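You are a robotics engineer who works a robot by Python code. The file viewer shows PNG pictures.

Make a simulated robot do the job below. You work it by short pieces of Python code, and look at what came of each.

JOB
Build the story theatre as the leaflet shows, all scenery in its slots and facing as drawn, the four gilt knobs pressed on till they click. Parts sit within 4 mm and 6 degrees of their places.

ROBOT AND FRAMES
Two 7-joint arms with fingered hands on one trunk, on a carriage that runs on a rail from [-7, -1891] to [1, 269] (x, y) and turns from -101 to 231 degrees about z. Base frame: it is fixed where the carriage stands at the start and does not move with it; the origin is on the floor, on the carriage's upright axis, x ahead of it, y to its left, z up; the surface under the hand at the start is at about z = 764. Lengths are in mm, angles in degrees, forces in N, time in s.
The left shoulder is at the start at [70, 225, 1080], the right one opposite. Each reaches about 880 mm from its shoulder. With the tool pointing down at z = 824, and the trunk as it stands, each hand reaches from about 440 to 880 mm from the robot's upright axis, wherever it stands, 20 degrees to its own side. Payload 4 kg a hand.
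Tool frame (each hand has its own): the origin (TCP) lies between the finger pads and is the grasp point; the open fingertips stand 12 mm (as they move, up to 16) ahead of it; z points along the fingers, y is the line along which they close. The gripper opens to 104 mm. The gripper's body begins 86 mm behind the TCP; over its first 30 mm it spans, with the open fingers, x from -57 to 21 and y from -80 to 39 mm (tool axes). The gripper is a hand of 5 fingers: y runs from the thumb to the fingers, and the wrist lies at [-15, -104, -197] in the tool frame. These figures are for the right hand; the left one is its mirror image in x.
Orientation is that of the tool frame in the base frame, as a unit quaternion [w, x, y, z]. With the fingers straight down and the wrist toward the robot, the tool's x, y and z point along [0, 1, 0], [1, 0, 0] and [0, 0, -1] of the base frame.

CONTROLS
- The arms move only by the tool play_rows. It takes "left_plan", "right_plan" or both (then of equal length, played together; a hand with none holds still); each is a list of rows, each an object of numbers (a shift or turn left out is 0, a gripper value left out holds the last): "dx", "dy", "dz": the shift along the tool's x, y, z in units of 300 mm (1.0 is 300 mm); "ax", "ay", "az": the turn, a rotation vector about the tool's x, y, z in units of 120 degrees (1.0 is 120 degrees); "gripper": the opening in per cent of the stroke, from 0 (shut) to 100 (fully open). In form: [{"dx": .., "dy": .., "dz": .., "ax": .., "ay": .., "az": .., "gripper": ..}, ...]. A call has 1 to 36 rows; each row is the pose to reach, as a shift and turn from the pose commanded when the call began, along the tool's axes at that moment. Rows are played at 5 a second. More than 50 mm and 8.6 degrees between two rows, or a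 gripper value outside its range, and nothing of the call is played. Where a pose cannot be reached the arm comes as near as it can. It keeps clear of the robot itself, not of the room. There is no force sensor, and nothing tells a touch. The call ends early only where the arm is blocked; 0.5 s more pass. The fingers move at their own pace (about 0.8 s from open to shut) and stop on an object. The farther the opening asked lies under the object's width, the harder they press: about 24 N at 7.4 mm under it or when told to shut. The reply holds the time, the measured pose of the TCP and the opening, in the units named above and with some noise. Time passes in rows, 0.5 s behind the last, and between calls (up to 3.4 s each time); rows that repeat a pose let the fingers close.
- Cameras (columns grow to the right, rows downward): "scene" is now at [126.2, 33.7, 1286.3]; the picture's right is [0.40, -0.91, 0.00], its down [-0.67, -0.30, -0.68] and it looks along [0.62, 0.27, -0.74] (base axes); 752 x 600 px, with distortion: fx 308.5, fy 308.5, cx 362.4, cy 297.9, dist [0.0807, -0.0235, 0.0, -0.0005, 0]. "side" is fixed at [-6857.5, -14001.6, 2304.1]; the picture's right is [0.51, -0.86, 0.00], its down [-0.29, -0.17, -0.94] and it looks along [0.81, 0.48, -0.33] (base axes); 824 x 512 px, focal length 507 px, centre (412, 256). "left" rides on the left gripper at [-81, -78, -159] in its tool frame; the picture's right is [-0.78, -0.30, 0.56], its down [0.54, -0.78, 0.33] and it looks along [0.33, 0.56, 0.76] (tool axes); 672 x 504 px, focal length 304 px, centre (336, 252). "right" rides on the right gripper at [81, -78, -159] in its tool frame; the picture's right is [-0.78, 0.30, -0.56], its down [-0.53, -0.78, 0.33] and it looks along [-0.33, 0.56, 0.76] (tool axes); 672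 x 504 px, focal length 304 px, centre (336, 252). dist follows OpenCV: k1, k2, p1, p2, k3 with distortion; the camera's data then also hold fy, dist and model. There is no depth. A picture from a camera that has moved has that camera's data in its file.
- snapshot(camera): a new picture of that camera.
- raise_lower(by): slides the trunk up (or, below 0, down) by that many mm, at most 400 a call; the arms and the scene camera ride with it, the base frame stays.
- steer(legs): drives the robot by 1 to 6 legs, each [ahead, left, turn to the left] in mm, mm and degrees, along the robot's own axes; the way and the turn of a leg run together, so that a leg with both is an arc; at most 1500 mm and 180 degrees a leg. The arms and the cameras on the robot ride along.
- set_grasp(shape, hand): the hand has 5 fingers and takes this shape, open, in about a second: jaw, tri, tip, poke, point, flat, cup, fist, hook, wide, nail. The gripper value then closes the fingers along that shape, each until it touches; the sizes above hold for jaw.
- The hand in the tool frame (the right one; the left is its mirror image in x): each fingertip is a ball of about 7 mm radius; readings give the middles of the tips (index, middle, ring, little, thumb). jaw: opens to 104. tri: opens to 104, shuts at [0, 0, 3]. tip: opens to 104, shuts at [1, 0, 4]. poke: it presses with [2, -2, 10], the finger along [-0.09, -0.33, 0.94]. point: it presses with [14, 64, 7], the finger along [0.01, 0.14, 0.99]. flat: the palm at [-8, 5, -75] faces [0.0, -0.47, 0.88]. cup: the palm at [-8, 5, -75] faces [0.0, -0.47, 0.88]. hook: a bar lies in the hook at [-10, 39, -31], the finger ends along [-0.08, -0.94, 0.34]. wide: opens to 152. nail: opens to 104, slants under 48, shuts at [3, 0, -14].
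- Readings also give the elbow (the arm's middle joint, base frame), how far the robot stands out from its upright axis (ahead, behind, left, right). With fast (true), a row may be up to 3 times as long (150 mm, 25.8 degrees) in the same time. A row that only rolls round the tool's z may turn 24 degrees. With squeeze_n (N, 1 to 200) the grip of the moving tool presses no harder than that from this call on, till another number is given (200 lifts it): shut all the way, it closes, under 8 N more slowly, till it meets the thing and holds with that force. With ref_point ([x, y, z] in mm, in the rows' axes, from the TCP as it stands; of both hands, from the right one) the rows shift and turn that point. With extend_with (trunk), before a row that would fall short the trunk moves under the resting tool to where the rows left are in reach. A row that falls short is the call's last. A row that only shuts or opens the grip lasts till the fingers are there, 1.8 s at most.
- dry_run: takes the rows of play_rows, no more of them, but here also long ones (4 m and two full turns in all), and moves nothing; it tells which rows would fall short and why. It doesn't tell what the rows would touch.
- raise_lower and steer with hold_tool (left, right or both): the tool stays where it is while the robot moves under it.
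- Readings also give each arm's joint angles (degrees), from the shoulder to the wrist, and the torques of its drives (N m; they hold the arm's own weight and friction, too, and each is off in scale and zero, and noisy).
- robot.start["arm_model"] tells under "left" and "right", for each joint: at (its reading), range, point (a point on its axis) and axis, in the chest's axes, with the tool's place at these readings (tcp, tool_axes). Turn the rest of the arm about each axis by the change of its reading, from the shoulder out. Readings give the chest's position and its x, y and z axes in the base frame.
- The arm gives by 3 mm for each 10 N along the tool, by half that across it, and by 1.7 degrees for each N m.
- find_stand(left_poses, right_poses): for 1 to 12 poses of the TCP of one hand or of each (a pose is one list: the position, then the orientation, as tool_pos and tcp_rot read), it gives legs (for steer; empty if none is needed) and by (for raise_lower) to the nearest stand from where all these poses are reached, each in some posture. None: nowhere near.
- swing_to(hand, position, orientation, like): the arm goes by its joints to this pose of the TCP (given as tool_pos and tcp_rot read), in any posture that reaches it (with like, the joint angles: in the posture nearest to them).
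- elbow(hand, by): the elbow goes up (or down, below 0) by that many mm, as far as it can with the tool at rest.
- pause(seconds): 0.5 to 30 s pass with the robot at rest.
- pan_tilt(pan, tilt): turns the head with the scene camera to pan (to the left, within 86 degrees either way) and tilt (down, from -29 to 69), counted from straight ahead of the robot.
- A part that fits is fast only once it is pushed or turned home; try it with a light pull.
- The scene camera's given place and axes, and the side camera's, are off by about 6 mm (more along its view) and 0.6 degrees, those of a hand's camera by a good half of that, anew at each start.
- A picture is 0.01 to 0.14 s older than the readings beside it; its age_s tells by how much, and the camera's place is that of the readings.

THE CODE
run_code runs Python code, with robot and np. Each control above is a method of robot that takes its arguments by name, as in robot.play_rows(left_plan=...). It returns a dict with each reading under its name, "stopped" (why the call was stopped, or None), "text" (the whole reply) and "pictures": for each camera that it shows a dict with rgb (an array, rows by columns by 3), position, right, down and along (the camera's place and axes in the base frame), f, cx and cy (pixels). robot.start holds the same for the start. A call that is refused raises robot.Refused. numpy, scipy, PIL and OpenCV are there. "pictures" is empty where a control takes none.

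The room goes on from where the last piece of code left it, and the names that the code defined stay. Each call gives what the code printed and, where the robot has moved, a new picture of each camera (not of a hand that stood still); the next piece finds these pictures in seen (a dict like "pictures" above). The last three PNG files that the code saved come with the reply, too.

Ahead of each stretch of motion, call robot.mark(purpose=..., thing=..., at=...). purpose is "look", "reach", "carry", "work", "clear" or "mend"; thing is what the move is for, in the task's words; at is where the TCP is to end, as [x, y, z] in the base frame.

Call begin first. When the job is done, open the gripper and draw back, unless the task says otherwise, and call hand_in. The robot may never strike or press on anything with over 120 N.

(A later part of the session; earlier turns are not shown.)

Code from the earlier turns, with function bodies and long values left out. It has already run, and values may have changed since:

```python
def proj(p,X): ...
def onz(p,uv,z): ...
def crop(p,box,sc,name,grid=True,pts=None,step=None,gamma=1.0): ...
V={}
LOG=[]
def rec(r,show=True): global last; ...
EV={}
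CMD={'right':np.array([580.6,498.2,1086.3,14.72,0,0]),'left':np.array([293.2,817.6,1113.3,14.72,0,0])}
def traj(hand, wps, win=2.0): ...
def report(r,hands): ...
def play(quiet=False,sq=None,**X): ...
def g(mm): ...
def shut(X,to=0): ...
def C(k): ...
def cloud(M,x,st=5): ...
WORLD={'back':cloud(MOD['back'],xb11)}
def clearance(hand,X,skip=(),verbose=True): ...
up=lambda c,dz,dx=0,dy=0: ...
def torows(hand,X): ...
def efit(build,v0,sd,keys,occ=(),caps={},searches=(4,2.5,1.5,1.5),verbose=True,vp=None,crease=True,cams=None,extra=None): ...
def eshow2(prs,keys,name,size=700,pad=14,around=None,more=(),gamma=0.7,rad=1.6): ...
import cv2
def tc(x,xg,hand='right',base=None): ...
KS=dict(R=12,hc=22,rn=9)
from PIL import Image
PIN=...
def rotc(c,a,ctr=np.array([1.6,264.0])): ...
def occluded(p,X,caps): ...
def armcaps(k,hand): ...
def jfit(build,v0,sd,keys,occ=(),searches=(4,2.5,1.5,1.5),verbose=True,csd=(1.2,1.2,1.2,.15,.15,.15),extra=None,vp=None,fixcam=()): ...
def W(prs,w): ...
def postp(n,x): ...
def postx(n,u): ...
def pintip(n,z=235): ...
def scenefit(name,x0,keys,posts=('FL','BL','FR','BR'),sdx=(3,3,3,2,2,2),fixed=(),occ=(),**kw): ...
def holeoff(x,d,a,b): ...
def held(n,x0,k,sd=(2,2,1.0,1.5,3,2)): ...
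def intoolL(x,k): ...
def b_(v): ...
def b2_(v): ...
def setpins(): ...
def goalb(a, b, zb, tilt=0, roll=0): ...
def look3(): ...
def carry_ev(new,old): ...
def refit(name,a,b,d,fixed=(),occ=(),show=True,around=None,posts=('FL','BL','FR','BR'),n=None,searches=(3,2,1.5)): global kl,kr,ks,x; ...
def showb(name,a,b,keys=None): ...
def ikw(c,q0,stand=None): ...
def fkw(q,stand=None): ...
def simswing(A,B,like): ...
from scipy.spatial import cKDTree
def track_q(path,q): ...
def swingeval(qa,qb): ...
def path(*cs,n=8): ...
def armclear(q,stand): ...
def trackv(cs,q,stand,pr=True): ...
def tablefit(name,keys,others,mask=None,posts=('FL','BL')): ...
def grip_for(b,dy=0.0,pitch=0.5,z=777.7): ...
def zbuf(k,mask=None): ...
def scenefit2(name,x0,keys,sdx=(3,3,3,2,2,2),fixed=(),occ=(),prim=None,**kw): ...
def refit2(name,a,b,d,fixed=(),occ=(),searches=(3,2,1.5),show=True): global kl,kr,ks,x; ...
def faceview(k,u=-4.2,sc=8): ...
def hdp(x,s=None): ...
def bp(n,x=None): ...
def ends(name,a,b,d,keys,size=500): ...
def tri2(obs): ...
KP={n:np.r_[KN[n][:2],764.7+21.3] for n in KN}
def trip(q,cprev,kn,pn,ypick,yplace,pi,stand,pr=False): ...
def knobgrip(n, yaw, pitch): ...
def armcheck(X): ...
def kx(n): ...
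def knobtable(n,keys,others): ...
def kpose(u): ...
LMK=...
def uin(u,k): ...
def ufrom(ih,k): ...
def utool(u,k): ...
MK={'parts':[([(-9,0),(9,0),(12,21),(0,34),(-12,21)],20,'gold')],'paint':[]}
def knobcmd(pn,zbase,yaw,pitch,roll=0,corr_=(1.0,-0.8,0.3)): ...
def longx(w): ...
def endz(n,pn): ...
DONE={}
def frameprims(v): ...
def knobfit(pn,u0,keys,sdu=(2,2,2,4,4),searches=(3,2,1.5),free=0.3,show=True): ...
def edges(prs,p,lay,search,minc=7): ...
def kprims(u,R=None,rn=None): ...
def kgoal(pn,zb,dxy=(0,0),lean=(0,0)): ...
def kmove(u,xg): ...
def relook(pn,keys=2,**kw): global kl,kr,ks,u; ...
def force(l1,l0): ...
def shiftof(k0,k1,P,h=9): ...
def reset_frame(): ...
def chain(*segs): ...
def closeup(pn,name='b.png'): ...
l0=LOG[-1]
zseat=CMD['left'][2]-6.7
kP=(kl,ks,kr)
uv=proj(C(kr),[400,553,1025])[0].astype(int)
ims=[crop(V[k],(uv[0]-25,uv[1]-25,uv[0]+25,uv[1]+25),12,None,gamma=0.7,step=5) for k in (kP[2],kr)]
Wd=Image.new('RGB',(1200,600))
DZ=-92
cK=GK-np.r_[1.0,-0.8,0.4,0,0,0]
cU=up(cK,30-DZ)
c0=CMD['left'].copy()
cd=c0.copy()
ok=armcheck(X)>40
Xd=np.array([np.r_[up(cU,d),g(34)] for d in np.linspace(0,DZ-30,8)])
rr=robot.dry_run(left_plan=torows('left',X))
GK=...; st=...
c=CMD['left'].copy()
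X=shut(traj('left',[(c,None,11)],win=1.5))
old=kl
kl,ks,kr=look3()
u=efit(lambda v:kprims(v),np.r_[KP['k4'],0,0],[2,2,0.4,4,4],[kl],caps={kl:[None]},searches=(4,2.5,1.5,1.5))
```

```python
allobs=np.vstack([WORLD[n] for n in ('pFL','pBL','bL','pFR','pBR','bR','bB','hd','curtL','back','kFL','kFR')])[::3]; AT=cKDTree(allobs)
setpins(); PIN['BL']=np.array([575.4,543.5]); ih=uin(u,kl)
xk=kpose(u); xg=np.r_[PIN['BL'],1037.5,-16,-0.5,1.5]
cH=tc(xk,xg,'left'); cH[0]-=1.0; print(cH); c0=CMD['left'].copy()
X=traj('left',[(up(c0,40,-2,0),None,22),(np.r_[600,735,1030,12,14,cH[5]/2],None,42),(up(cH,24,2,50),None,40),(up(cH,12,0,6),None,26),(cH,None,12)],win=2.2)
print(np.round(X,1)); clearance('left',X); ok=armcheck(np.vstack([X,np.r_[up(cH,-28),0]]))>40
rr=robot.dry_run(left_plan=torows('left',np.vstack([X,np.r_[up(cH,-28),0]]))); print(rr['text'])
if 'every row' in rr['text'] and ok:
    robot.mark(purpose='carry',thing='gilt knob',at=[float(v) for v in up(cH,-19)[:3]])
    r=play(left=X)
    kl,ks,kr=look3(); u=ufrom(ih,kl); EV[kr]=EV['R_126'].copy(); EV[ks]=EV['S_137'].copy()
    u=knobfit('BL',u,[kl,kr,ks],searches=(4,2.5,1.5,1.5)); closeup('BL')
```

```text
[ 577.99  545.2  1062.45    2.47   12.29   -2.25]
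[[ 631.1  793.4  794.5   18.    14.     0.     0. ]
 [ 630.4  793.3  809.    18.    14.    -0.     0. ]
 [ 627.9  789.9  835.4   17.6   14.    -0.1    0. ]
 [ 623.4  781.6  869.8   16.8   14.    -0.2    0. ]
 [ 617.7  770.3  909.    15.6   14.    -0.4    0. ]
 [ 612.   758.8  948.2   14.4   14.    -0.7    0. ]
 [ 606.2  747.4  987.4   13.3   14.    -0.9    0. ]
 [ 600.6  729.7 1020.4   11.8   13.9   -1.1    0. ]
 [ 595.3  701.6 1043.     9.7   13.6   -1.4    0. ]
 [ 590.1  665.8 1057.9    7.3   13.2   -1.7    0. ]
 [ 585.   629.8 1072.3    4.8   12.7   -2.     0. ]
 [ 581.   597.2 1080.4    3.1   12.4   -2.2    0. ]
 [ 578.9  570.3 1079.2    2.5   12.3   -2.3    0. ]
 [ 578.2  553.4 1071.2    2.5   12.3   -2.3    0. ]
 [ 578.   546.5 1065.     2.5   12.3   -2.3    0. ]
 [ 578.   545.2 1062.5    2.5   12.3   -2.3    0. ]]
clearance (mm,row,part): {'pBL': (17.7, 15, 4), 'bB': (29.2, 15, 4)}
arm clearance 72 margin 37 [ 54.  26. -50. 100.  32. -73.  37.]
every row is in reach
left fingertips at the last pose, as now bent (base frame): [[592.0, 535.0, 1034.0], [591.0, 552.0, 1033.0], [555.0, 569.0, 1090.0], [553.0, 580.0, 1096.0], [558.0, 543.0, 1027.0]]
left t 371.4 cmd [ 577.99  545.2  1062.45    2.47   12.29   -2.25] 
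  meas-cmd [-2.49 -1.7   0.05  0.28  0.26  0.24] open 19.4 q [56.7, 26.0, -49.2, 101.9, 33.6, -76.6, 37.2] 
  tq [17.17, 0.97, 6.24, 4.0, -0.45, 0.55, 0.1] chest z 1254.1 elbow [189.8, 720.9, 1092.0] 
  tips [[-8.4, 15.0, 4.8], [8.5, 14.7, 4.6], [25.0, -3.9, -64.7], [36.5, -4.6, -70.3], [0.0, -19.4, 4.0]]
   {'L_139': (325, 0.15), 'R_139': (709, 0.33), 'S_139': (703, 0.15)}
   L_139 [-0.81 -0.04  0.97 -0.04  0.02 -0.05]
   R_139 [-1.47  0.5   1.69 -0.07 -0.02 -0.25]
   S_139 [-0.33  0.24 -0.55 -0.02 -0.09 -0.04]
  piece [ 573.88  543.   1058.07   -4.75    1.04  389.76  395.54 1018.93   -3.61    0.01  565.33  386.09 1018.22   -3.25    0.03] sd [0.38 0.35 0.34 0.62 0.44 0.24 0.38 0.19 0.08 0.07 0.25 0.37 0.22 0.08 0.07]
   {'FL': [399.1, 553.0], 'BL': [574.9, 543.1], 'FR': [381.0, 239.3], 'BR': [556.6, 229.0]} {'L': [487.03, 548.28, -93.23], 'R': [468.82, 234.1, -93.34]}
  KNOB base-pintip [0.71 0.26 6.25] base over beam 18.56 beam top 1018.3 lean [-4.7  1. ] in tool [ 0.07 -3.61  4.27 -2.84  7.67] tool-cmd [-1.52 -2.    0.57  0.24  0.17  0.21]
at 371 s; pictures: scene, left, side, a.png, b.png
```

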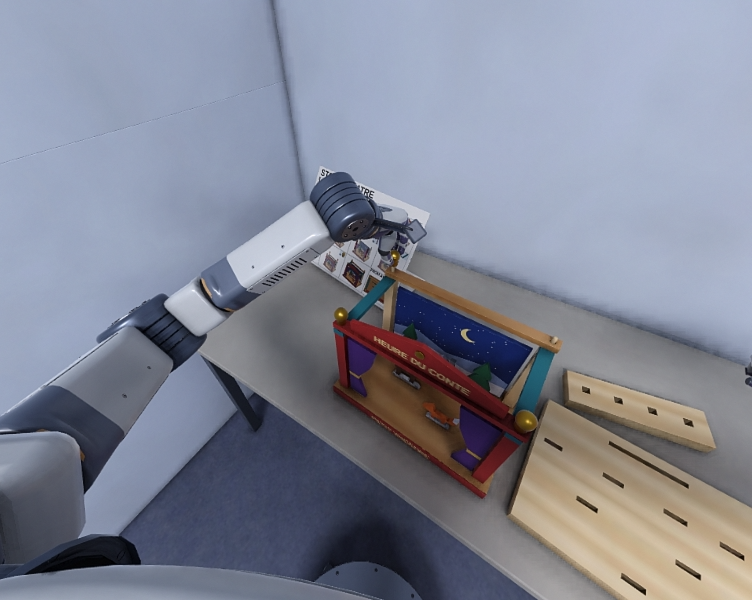

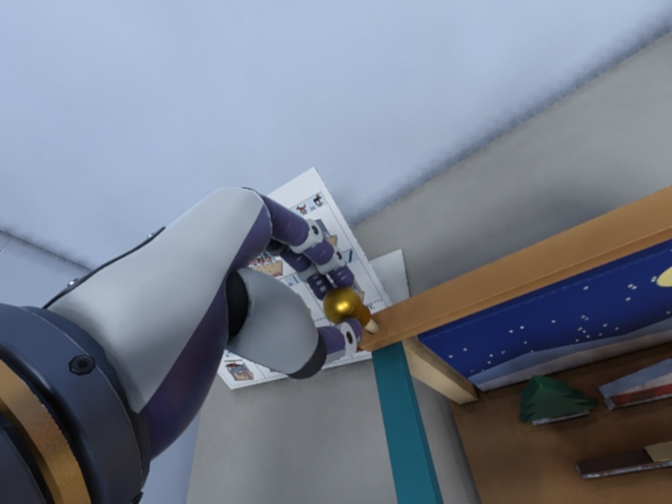

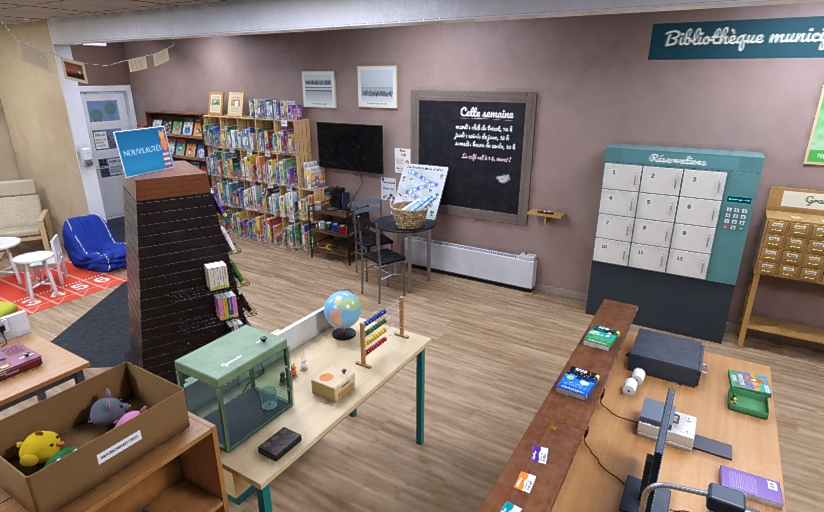

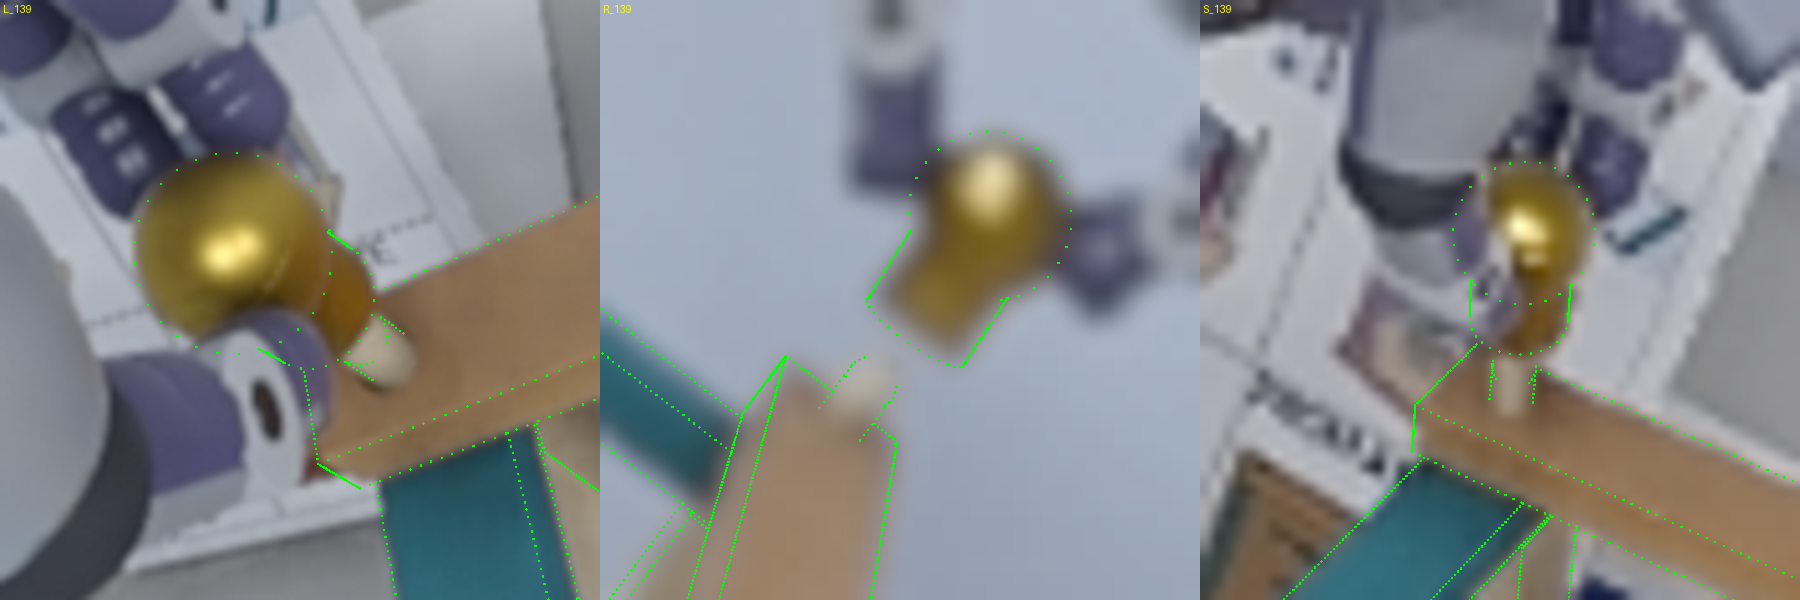

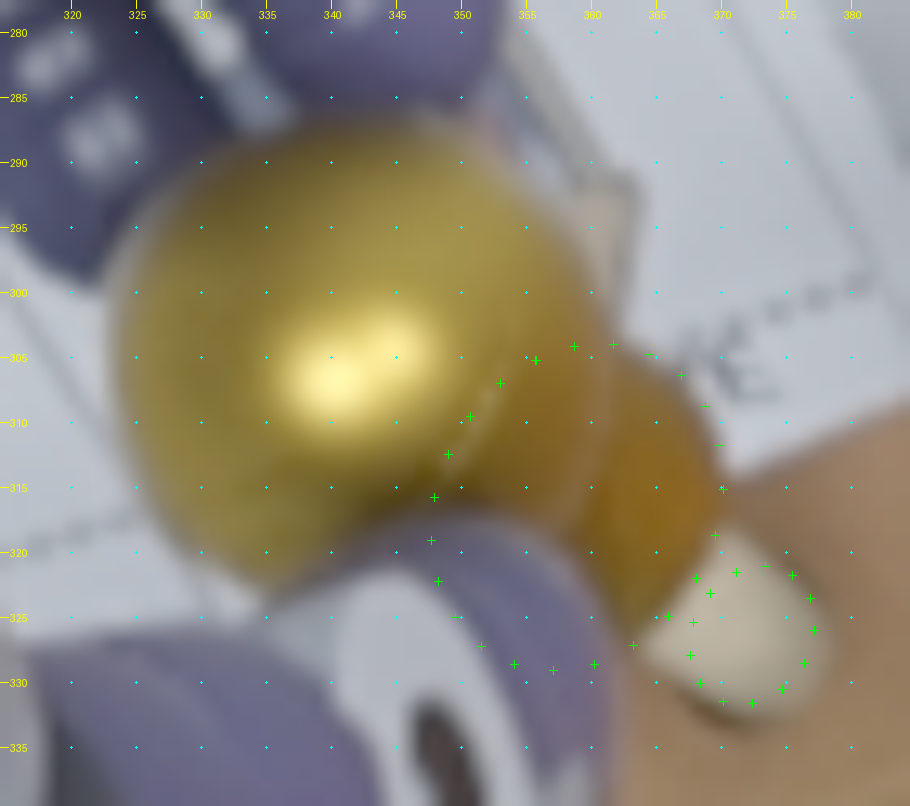

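```python
c1=kmove(u,kgoal('BL',1033.0,(0,0),(-1.2,0.5))); print(c1-CMD['left'])
X=traj('left',[(c1,None,3,2.0)],win=1.0)
r=play(left=X); l0=last
reset_frame(); relook('BL',keys=3,searches=(3,2,1.5)); closeup('BL')
```

```text
[ 0.87 -0.02 -4.06  0.04 -3.57 -0.39]
left t 372.5 cmd [ 578.87  545.18 1058.39    2.51    8.72   -2.65] 
  meas-cmd [-2.17 -1.18 -1.09  0.06 -0.1  -0.23] open 18.2 q [58.0, 24.8, -49.1, 98.9, 37.0, -78.4, 35.7] 
  tq [16.58, 0.51, 5.62, 3.95, -0.62, 0.57, 0.09] chest z 1254.1 elbow [197.9, 719.4, 1094.3] 
  tips [[-9.5, 14.9, 4.1], [8.5, 14.7, 4.6], [25.0, -3.9, -64.7], [36.5, -4.6, -70.3], [-0.9, -18.9, 3.2]]
   {'L_140': (312, 0.16), 'R_140': (709, 0.32), 'S_140': (700, 0.15)}
   L_140 [-0.21  2.27  1.24  0.04 -0.03 -0.06]
   R_140 [-0.91  0.7   1.48 -0.07 -0.02 -0.16]
   S_140 [-0.14 -0.02 -0.68 -0.01 -0.07 -0.04]
  piece [ 574.37  542.38 1053.89   -2.64    0.05  389.67  395.34 1018.97   -3.6     0.02  565.08  386.03 1018.26   -3.24    0.01] sd [0.37 0.35 0.36 0.59 0.55 0.24 0.37 0.19 0.08 0.07 0.25 0.43 0.22 0.07 0.07]
   {'FL': [399.1, 552.7], 'BL': [575.4, 543.3], 'FR': [381.1, 239.3], 'BR': [556.3, 228.9]} {'L': [487.19, 548.08, -93.16], 'R': [468.77, 234.09, -93.36]}
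  KNOB base-pintip [-0.01 -0.9   2.01] base over beam 14.33 beam top 1018.29 lean [-2.6  0.1] in tool [-0.66 -3.94  3.69 -2.77  6.19] tool-cmd [-1.21 -1.81 -0.28  0.07  0.11 -0.21]
at 373 s; pictures: scene, left, side, a.png, b.png
```

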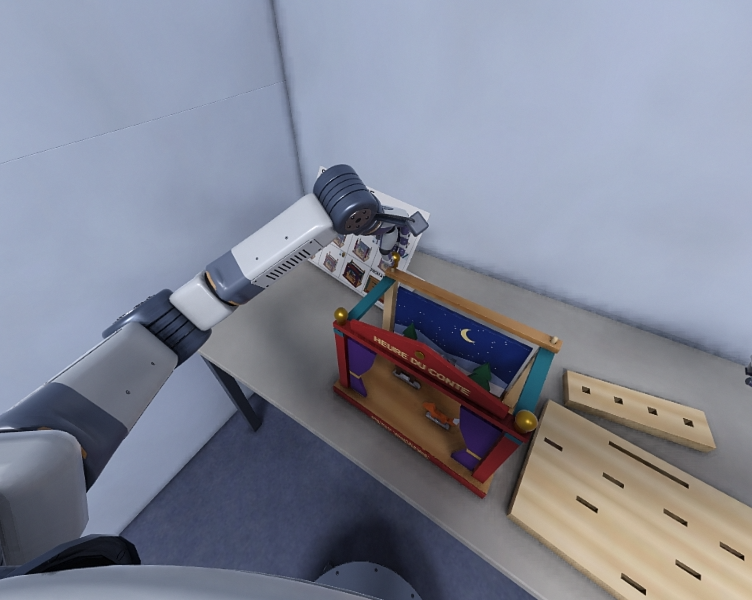

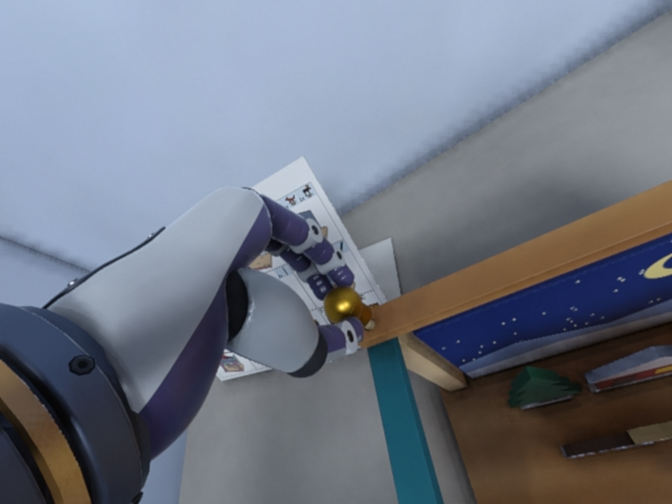

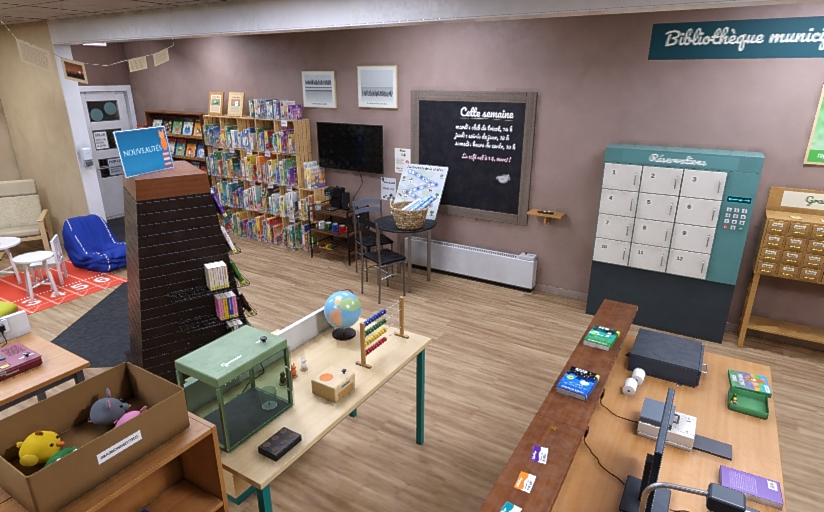

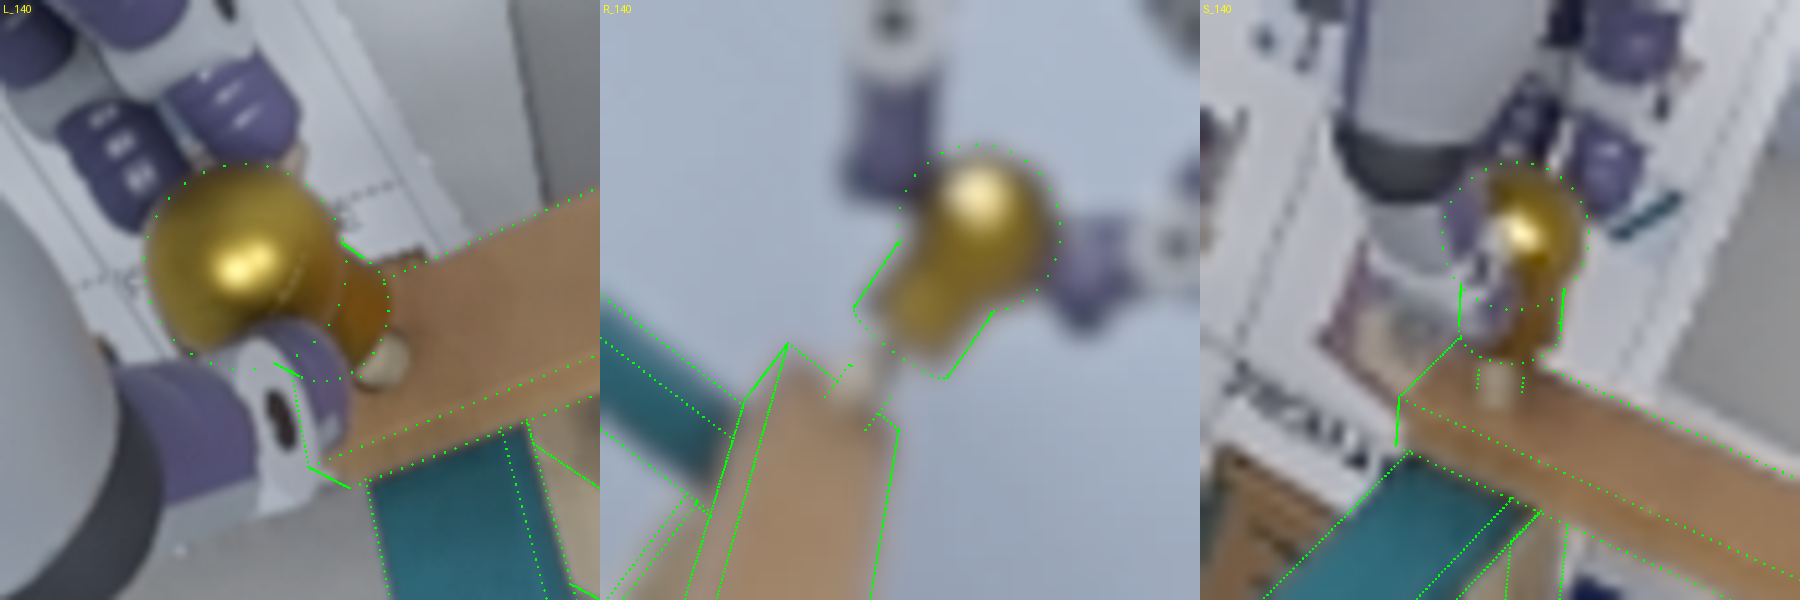

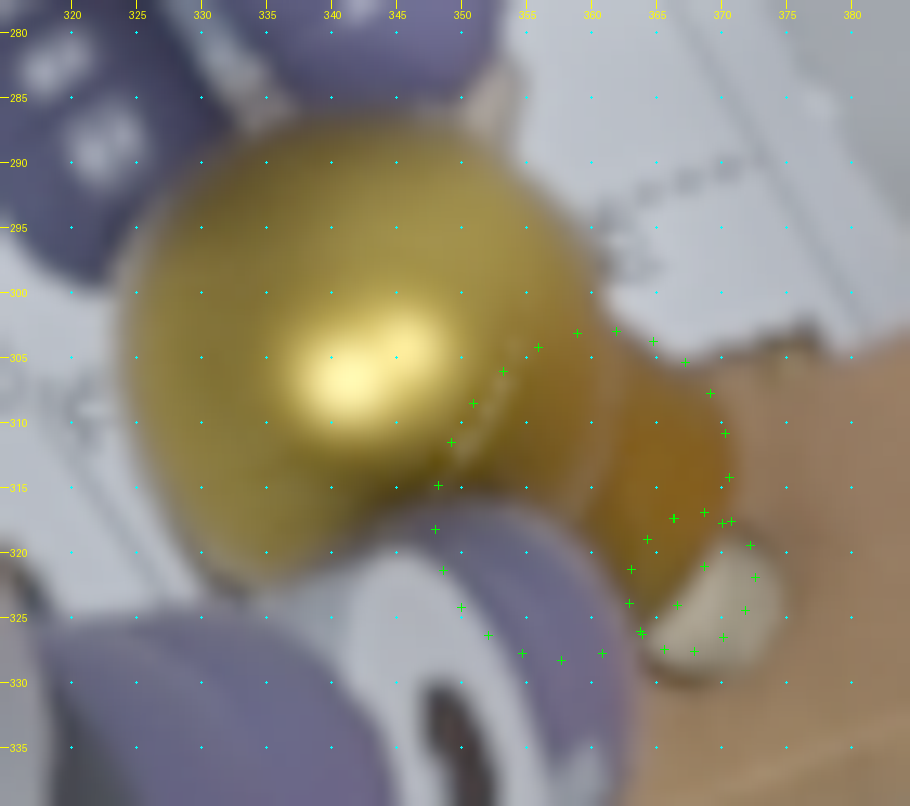

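```python
c1=up(CMD['left'],-1.0,-0.3,0.7); c2=up(c1,-6.3)
X=traj('left',[(c1,None,1.5),(c2,None,2.2)],win=0.8)
r=play(left=X); print(force(last,l0))
reset_frame(); relook('BL',keys=3,searches=(4,2.5,1.5))
```

```text
left t 373.9 cmd [ 578.57  545.88 1051.09    2.51    8.72   -2.65] 
  meas-cmd [-2.67 -0.48 -0.99  0.15  0.06 -0.24] open 18.1 q [57.2, 24.9, -49.3, 98.7, 36.4, -77.6, 35.6] 
  tq [16.27, 1.33, 5.24, 4.23, -0.55, 0.67, 0.09] chest z 1254.1 elbow [196.8, 716.3, 1096.0] 
  tips [[-9.5, 14.9, 4.1], [8.5, 14.7, 4.6], [25.0, -3.9, -64.7], [36.5, -4.6, -70.3], [-0.9, -18.9, 3.2]]
[-2.2  0.6  0.1]
   {'L_141': (304, 0.17), 'R_141': (712, 0.33), 'S_141': (701, 0.14)}
   L_141 [ 0.36  0.95  1.56 -0.06 -0.05  0.03]
   R_141 [-0.91  0.58  1.6  -0.07 -0.   -0.17]
   S_141 [-0.32  0.2  -0.68 -0.02 -0.09 -0.04]
  piece [ 574.92  543.34 1046.33   -3.86    1.2   389.67  395.4  1018.93   -3.61    0.01  565.12  386.07 1018.27   -3.25    0.04] sd [0.38 0.35 0.37 1.77 1.82 0.24 0.38 0.19 0.08 0.07 0.25 0.45 0.22 0.08 0.07]
   {'FL': [399.1, 552.6], 'BL': [575.5, 543.4], 'FR': [381.0, 239.1], 'BR': [556.4, 228.9]} {'L': [487.22, 548.1, -93.11], 'R': [468.71, 234.04, -93.29]}
  KNOB base-pintip [ 0.89  0.38 -5.51] base over beam 6.71 beam top 1018.37 lean [-3.9  1.2] in tool [-0.18 -3.59  4.09 -3.82  4.93] tool-cmd [-0.74 -2.03 -0.17  0.1   0.13 -0.16]
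at 374 s; pictures: scene, left, side, a.png
```

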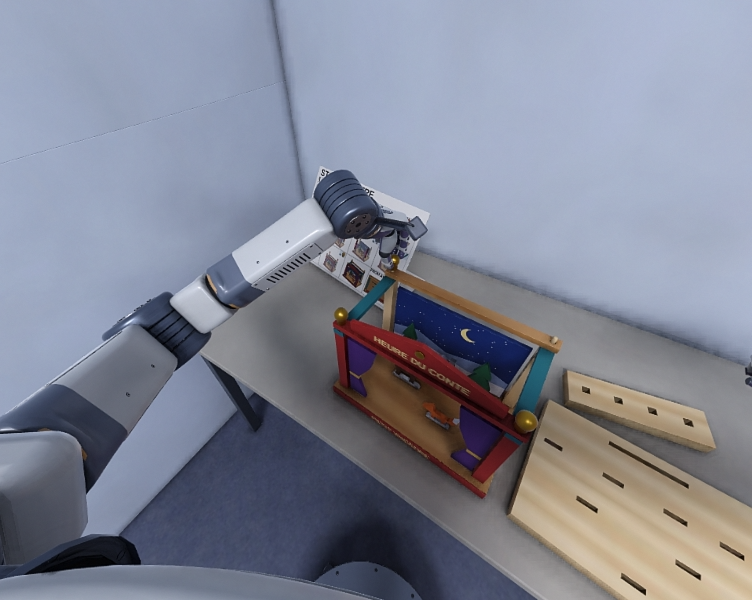

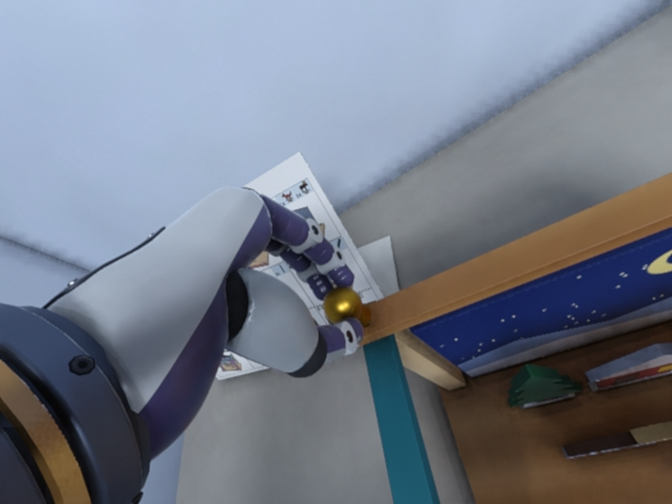

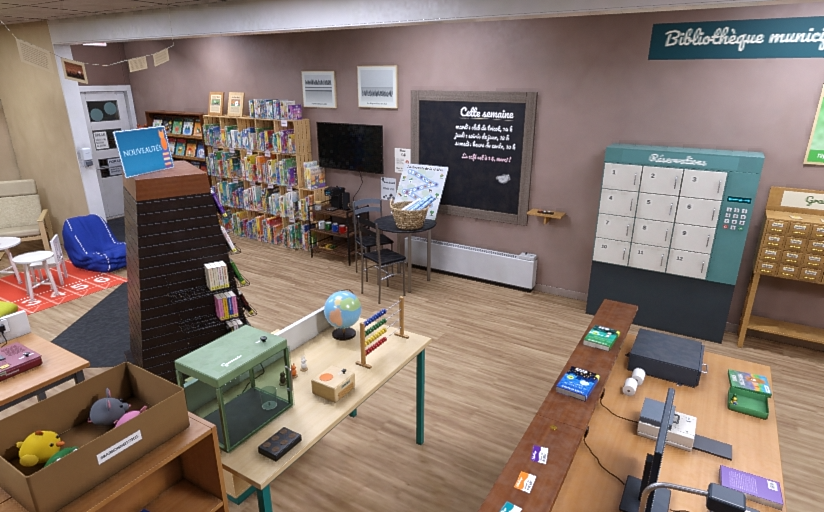

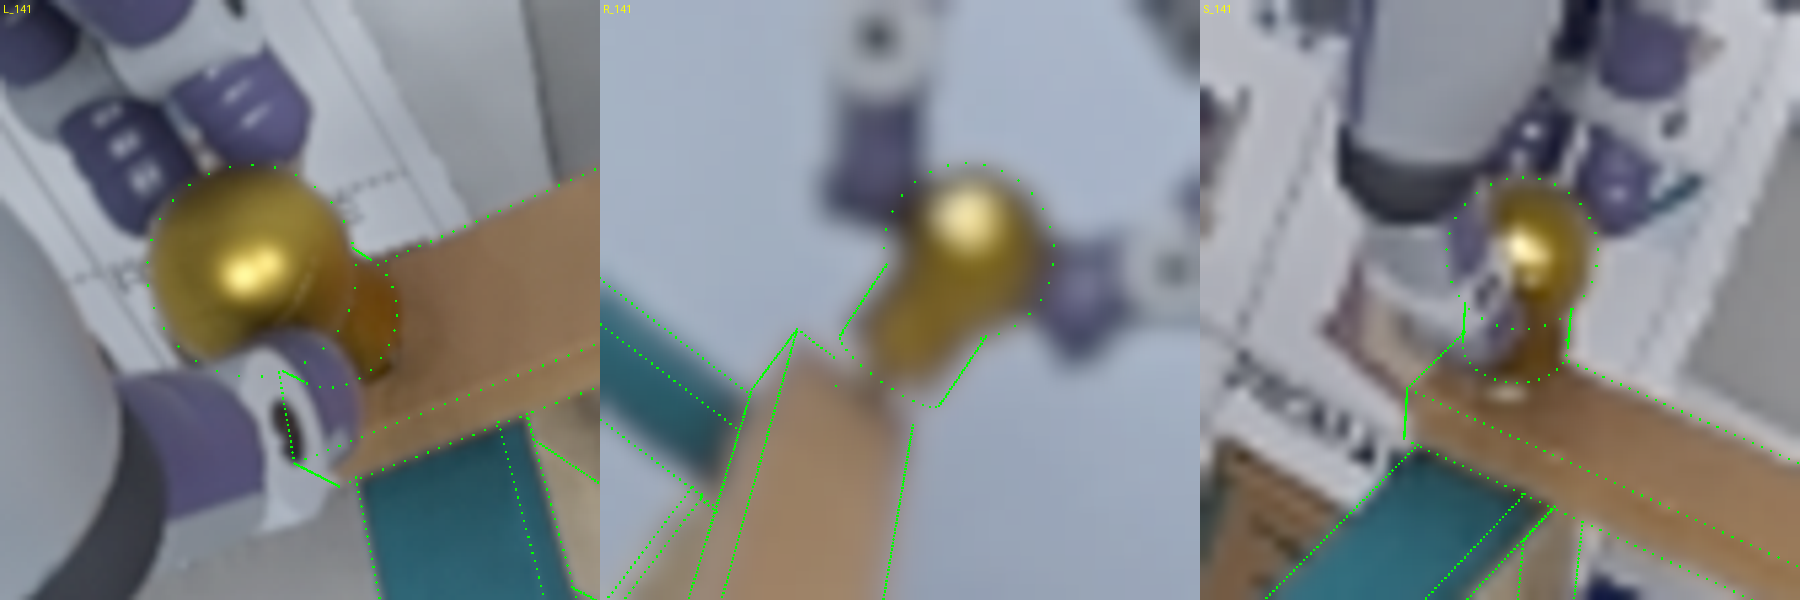

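```python
robot.mark(purpose='work',thing='gilt knob',at=[float(v) for v in up(CMD['left'],-6.6)[:3]])
l0=LOG[-1]; zseat=CMD['left'][2]-6.6
c=up(CMD['left'],-6.6-8.5,0.3,0)
X=traj('left',[(c,None,3)],win=1.0)
r=play(left=X,sq=18); print(force(last,l0))
reset_frame(); relook('BL',keys=3,searches=(4,2.5,1.5),sdu=(2,2,4,4,4)); kP=(kl,ks,kr)
```

```text
left t 375.5 cmd [ 578.87  545.88 1035.99    2.51    8.72   -2.65] 
  meas-cmd [-1.57 -2.88  8.11  0.08  0.55 -0.25] open 16.3 q [56.2, 25.0, -49.5, 98.6, 35.5, -76.2, 35.7] 
  tq [10.2, 2.36, 1.55, 1.93, 0.05, -0.51, 0.02] chest z 1254.2 elbow [193.6, 718.9, 1091.3] 
  tips [[-10.0, 13.3, 3.7], [9.0, 14.1, 3.8], [25.6, -5.6, -64.6], [36.5, -4.6, -70.3], [0.4, -16.7, 2.2]]
[ -0.4   0.  -10.3]
   {'L_142': (303, 0.16), 'R_142': (702, 0.34), 'S_142': (695, 0.14)}
   L_142 [-0.94 -0.06  0.94 -0.13 -0.02  0.01]
   R_142 [-1.07  0.73  1.41 -0.09  0.01 -0.11]
   S_142 [-0.51  0.31 -0.72 -0.05 -0.11  0.01]
  piece [ 575.42  543.   1040.29   -5.89    2.09  390.16  395.26 1018.94   -3.76    0.02  565.82  386.08 1018.32   -3.43    0.03] sd [0.37 0.34 0.38 2.15 1.91 0.24 0.39 0.19 0.08 0.07 0.26 0.45 0.22 0.08 0.08]
   {'FL': [399.8, 552.6], 'BL': [576.1, 543.2], 'FR': [380.9, 239.1], 'BR': [556.4, 228.8]} {'L': [487.83, 548.1, -93.1], 'R': [468.74, 234.04, -93.28]}
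  KNOB base-pintip [  1.47   0.62 -11.48] base over beam 0.72 beam top 1018.4 lean [-5.9  2.1] in tool [-0.18 -2.7   3.08 -4.71  3.41] tool-cmd [-1.3  -2.45  7.77  0.1   0.67 -0.25]
at 376 s; pictures: scene, left, side, a.png
```

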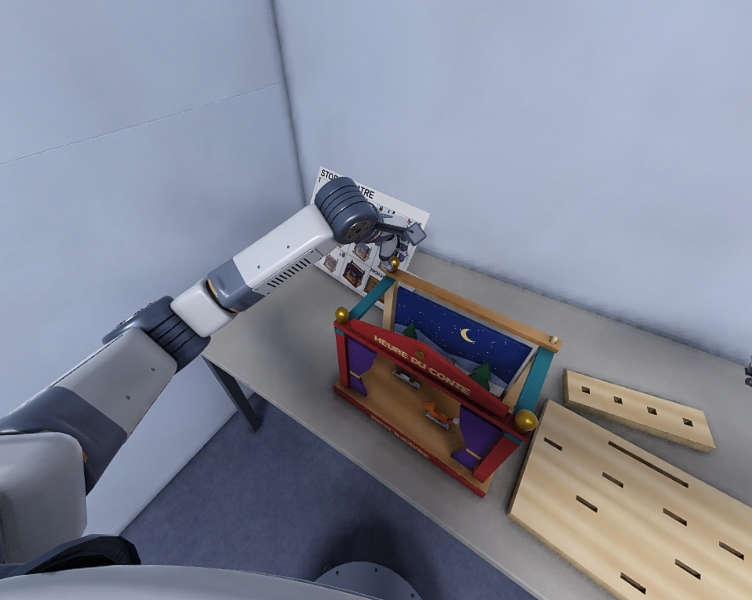

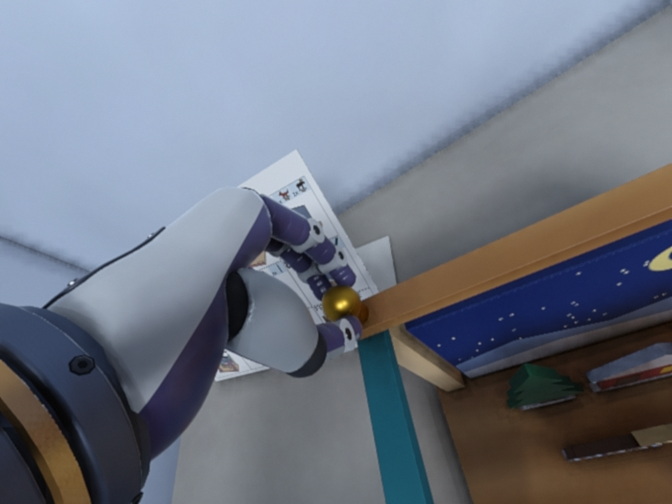

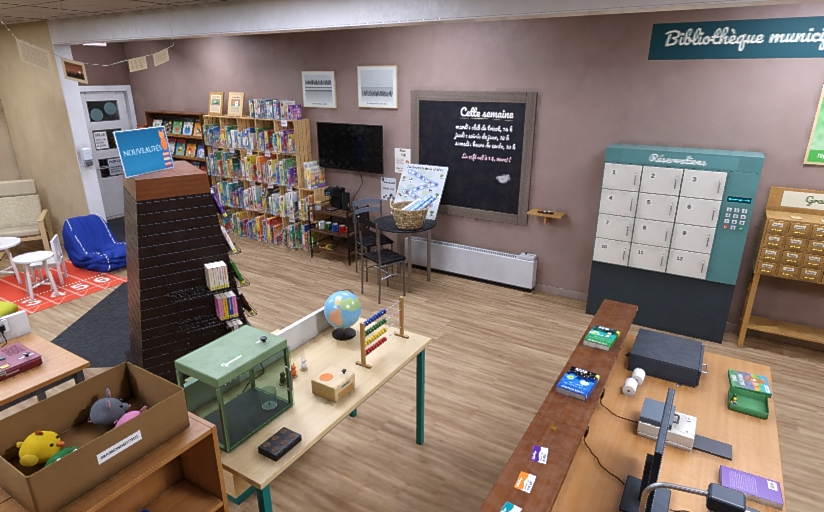

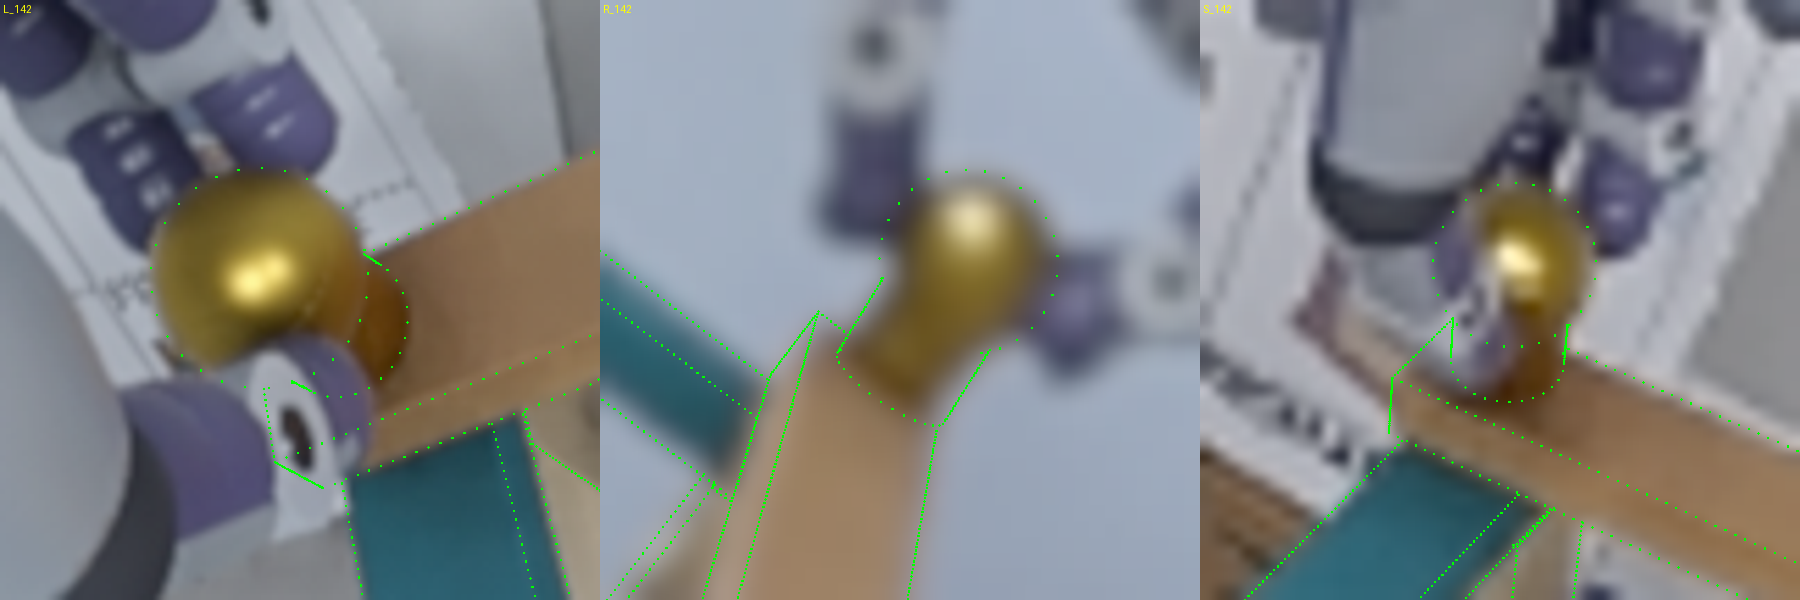

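```python
c=CMD['left'].copy(); c[2]=zseat+4.0
X=traj('left',[(c,None,4.5)],win=1.0)
r=play(left=X); print(force(last,l0))
old=(kl,ks,kr); kl,ks,kr=look3(); carry_ev((kl,ks,kr),old)
def shiftof(k0,k1,P,h=9):
    uv=proj(C(k0),np.array(P,float))[0]; x0,y0=np.round(uv).astype(int)
    a=V[k0]['rgb'].astype(np.float32); b=V[k1]['rgb'].astype(np.float32); yy,xx=np.mgrid[y0-h:y0+h+1,x0-h:x0+h+1]
    best=None
    for dx in np.arange(-5,5.01,.2):
        for dy in np.arange(-5,5.01,.2):
            bb=cv2.getRectSubPix(b,(2*h+1,2*h+1),(float(x0+dx),float(y0+dy))); aa=a[yy,xx]; e=((bb*aa.mean()/bb.mean()-aa)**2).mean()
            if best is None or e<best[0]: best=(e,dx,dy)
    d=np.array(best[1:]); dz=proj(C(k0),np.array(P,float)+[0,0,1])[0]-uv
    return np.round(d,1),round(float(d@dz/(dz@dz)),1)
for nm,P,h in (('beam end',[565,556,1010],7),('ball',[575,543,1044],6),('FR corner',[369,227,1012],12),('stage',[358,218,790],12)):
    print('right cam',nm,shiftof(kP[2],kr,P,h=h),' head cam',shiftof(kP[1],ks,P,h=h))
print('left cam, beam corner relative to hand',shiftof(kP[0],kl,[565,532,1010],h=14),'ball',shiftof(kP[0],kl,[575,543,1040],h=20))
uv=proj(C(kr),[575,543,1025])[0].astype(int); u2=proj(C(ks),[575,543,1025])[0].astype(int)
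ims=[crop(V[k],(w[0]-20,w[1]-20,w[0]+20,w[1]+20),12,None,gamma=0.7,step=5) for k,w in ((kP[2],uv),(kr,uv),(kP[1],u2),(ks,u2))]; Wd=Image.new('RGB',(1920,480)); [Wd.paste(im,(480*i,0)) for i,im in enumerate(ims)]; Wd.save('a.png')
```

```text
left t 376.8 cmd [ 578.87  545.88 1048.49    2.51    8.72   -2.65] 
  meas-cmd [-2.07 -2.08 -1.09 -0.04 -0.01  0.02] open 16.1 q [56.8, 24.9, -49.3, 98.7, 36.1, -77.4, 35.6] 
  tq [18.19, 0.73, 6.68, 4.21, -0.67, 0.72, 0.05] chest z 1252.8 elbow [195.0, 715.9, 1092.5] 
  tips [[-10.0, 13.3, 3.7], [9.0, 14.1, 3.8], [25.6, -5.6, -64.6], [36.5, -4.6, -70.3], [-1.3, -17.8, 1.7]]
[2.  0.1 2.5]
right cam beam end (array([ 0.6, -1.6]), 3.8)  head cam (array([-0.2, -0.4]), 1.1)
right cam ball (array([ 0.6, -1.6]), 3.6)  head cam (array([-0.2, -1.4]), 3.7)
right cam FR corner (array([-1. , -0.6]), 0.1)  head cam (array([0. , 0.8]), -1.5)
right cam stage (array([-0.8, -0.2]), -0.3)  head cam (array([0.2, 0.4]), -0.6)
left cam, beam corner relative to hand (array([ 0.8, -0.2]), -0.7) ball (array([0.6, 0.2]), -0.6)
at 377 s; pictures: scene, left, side, a.png
```

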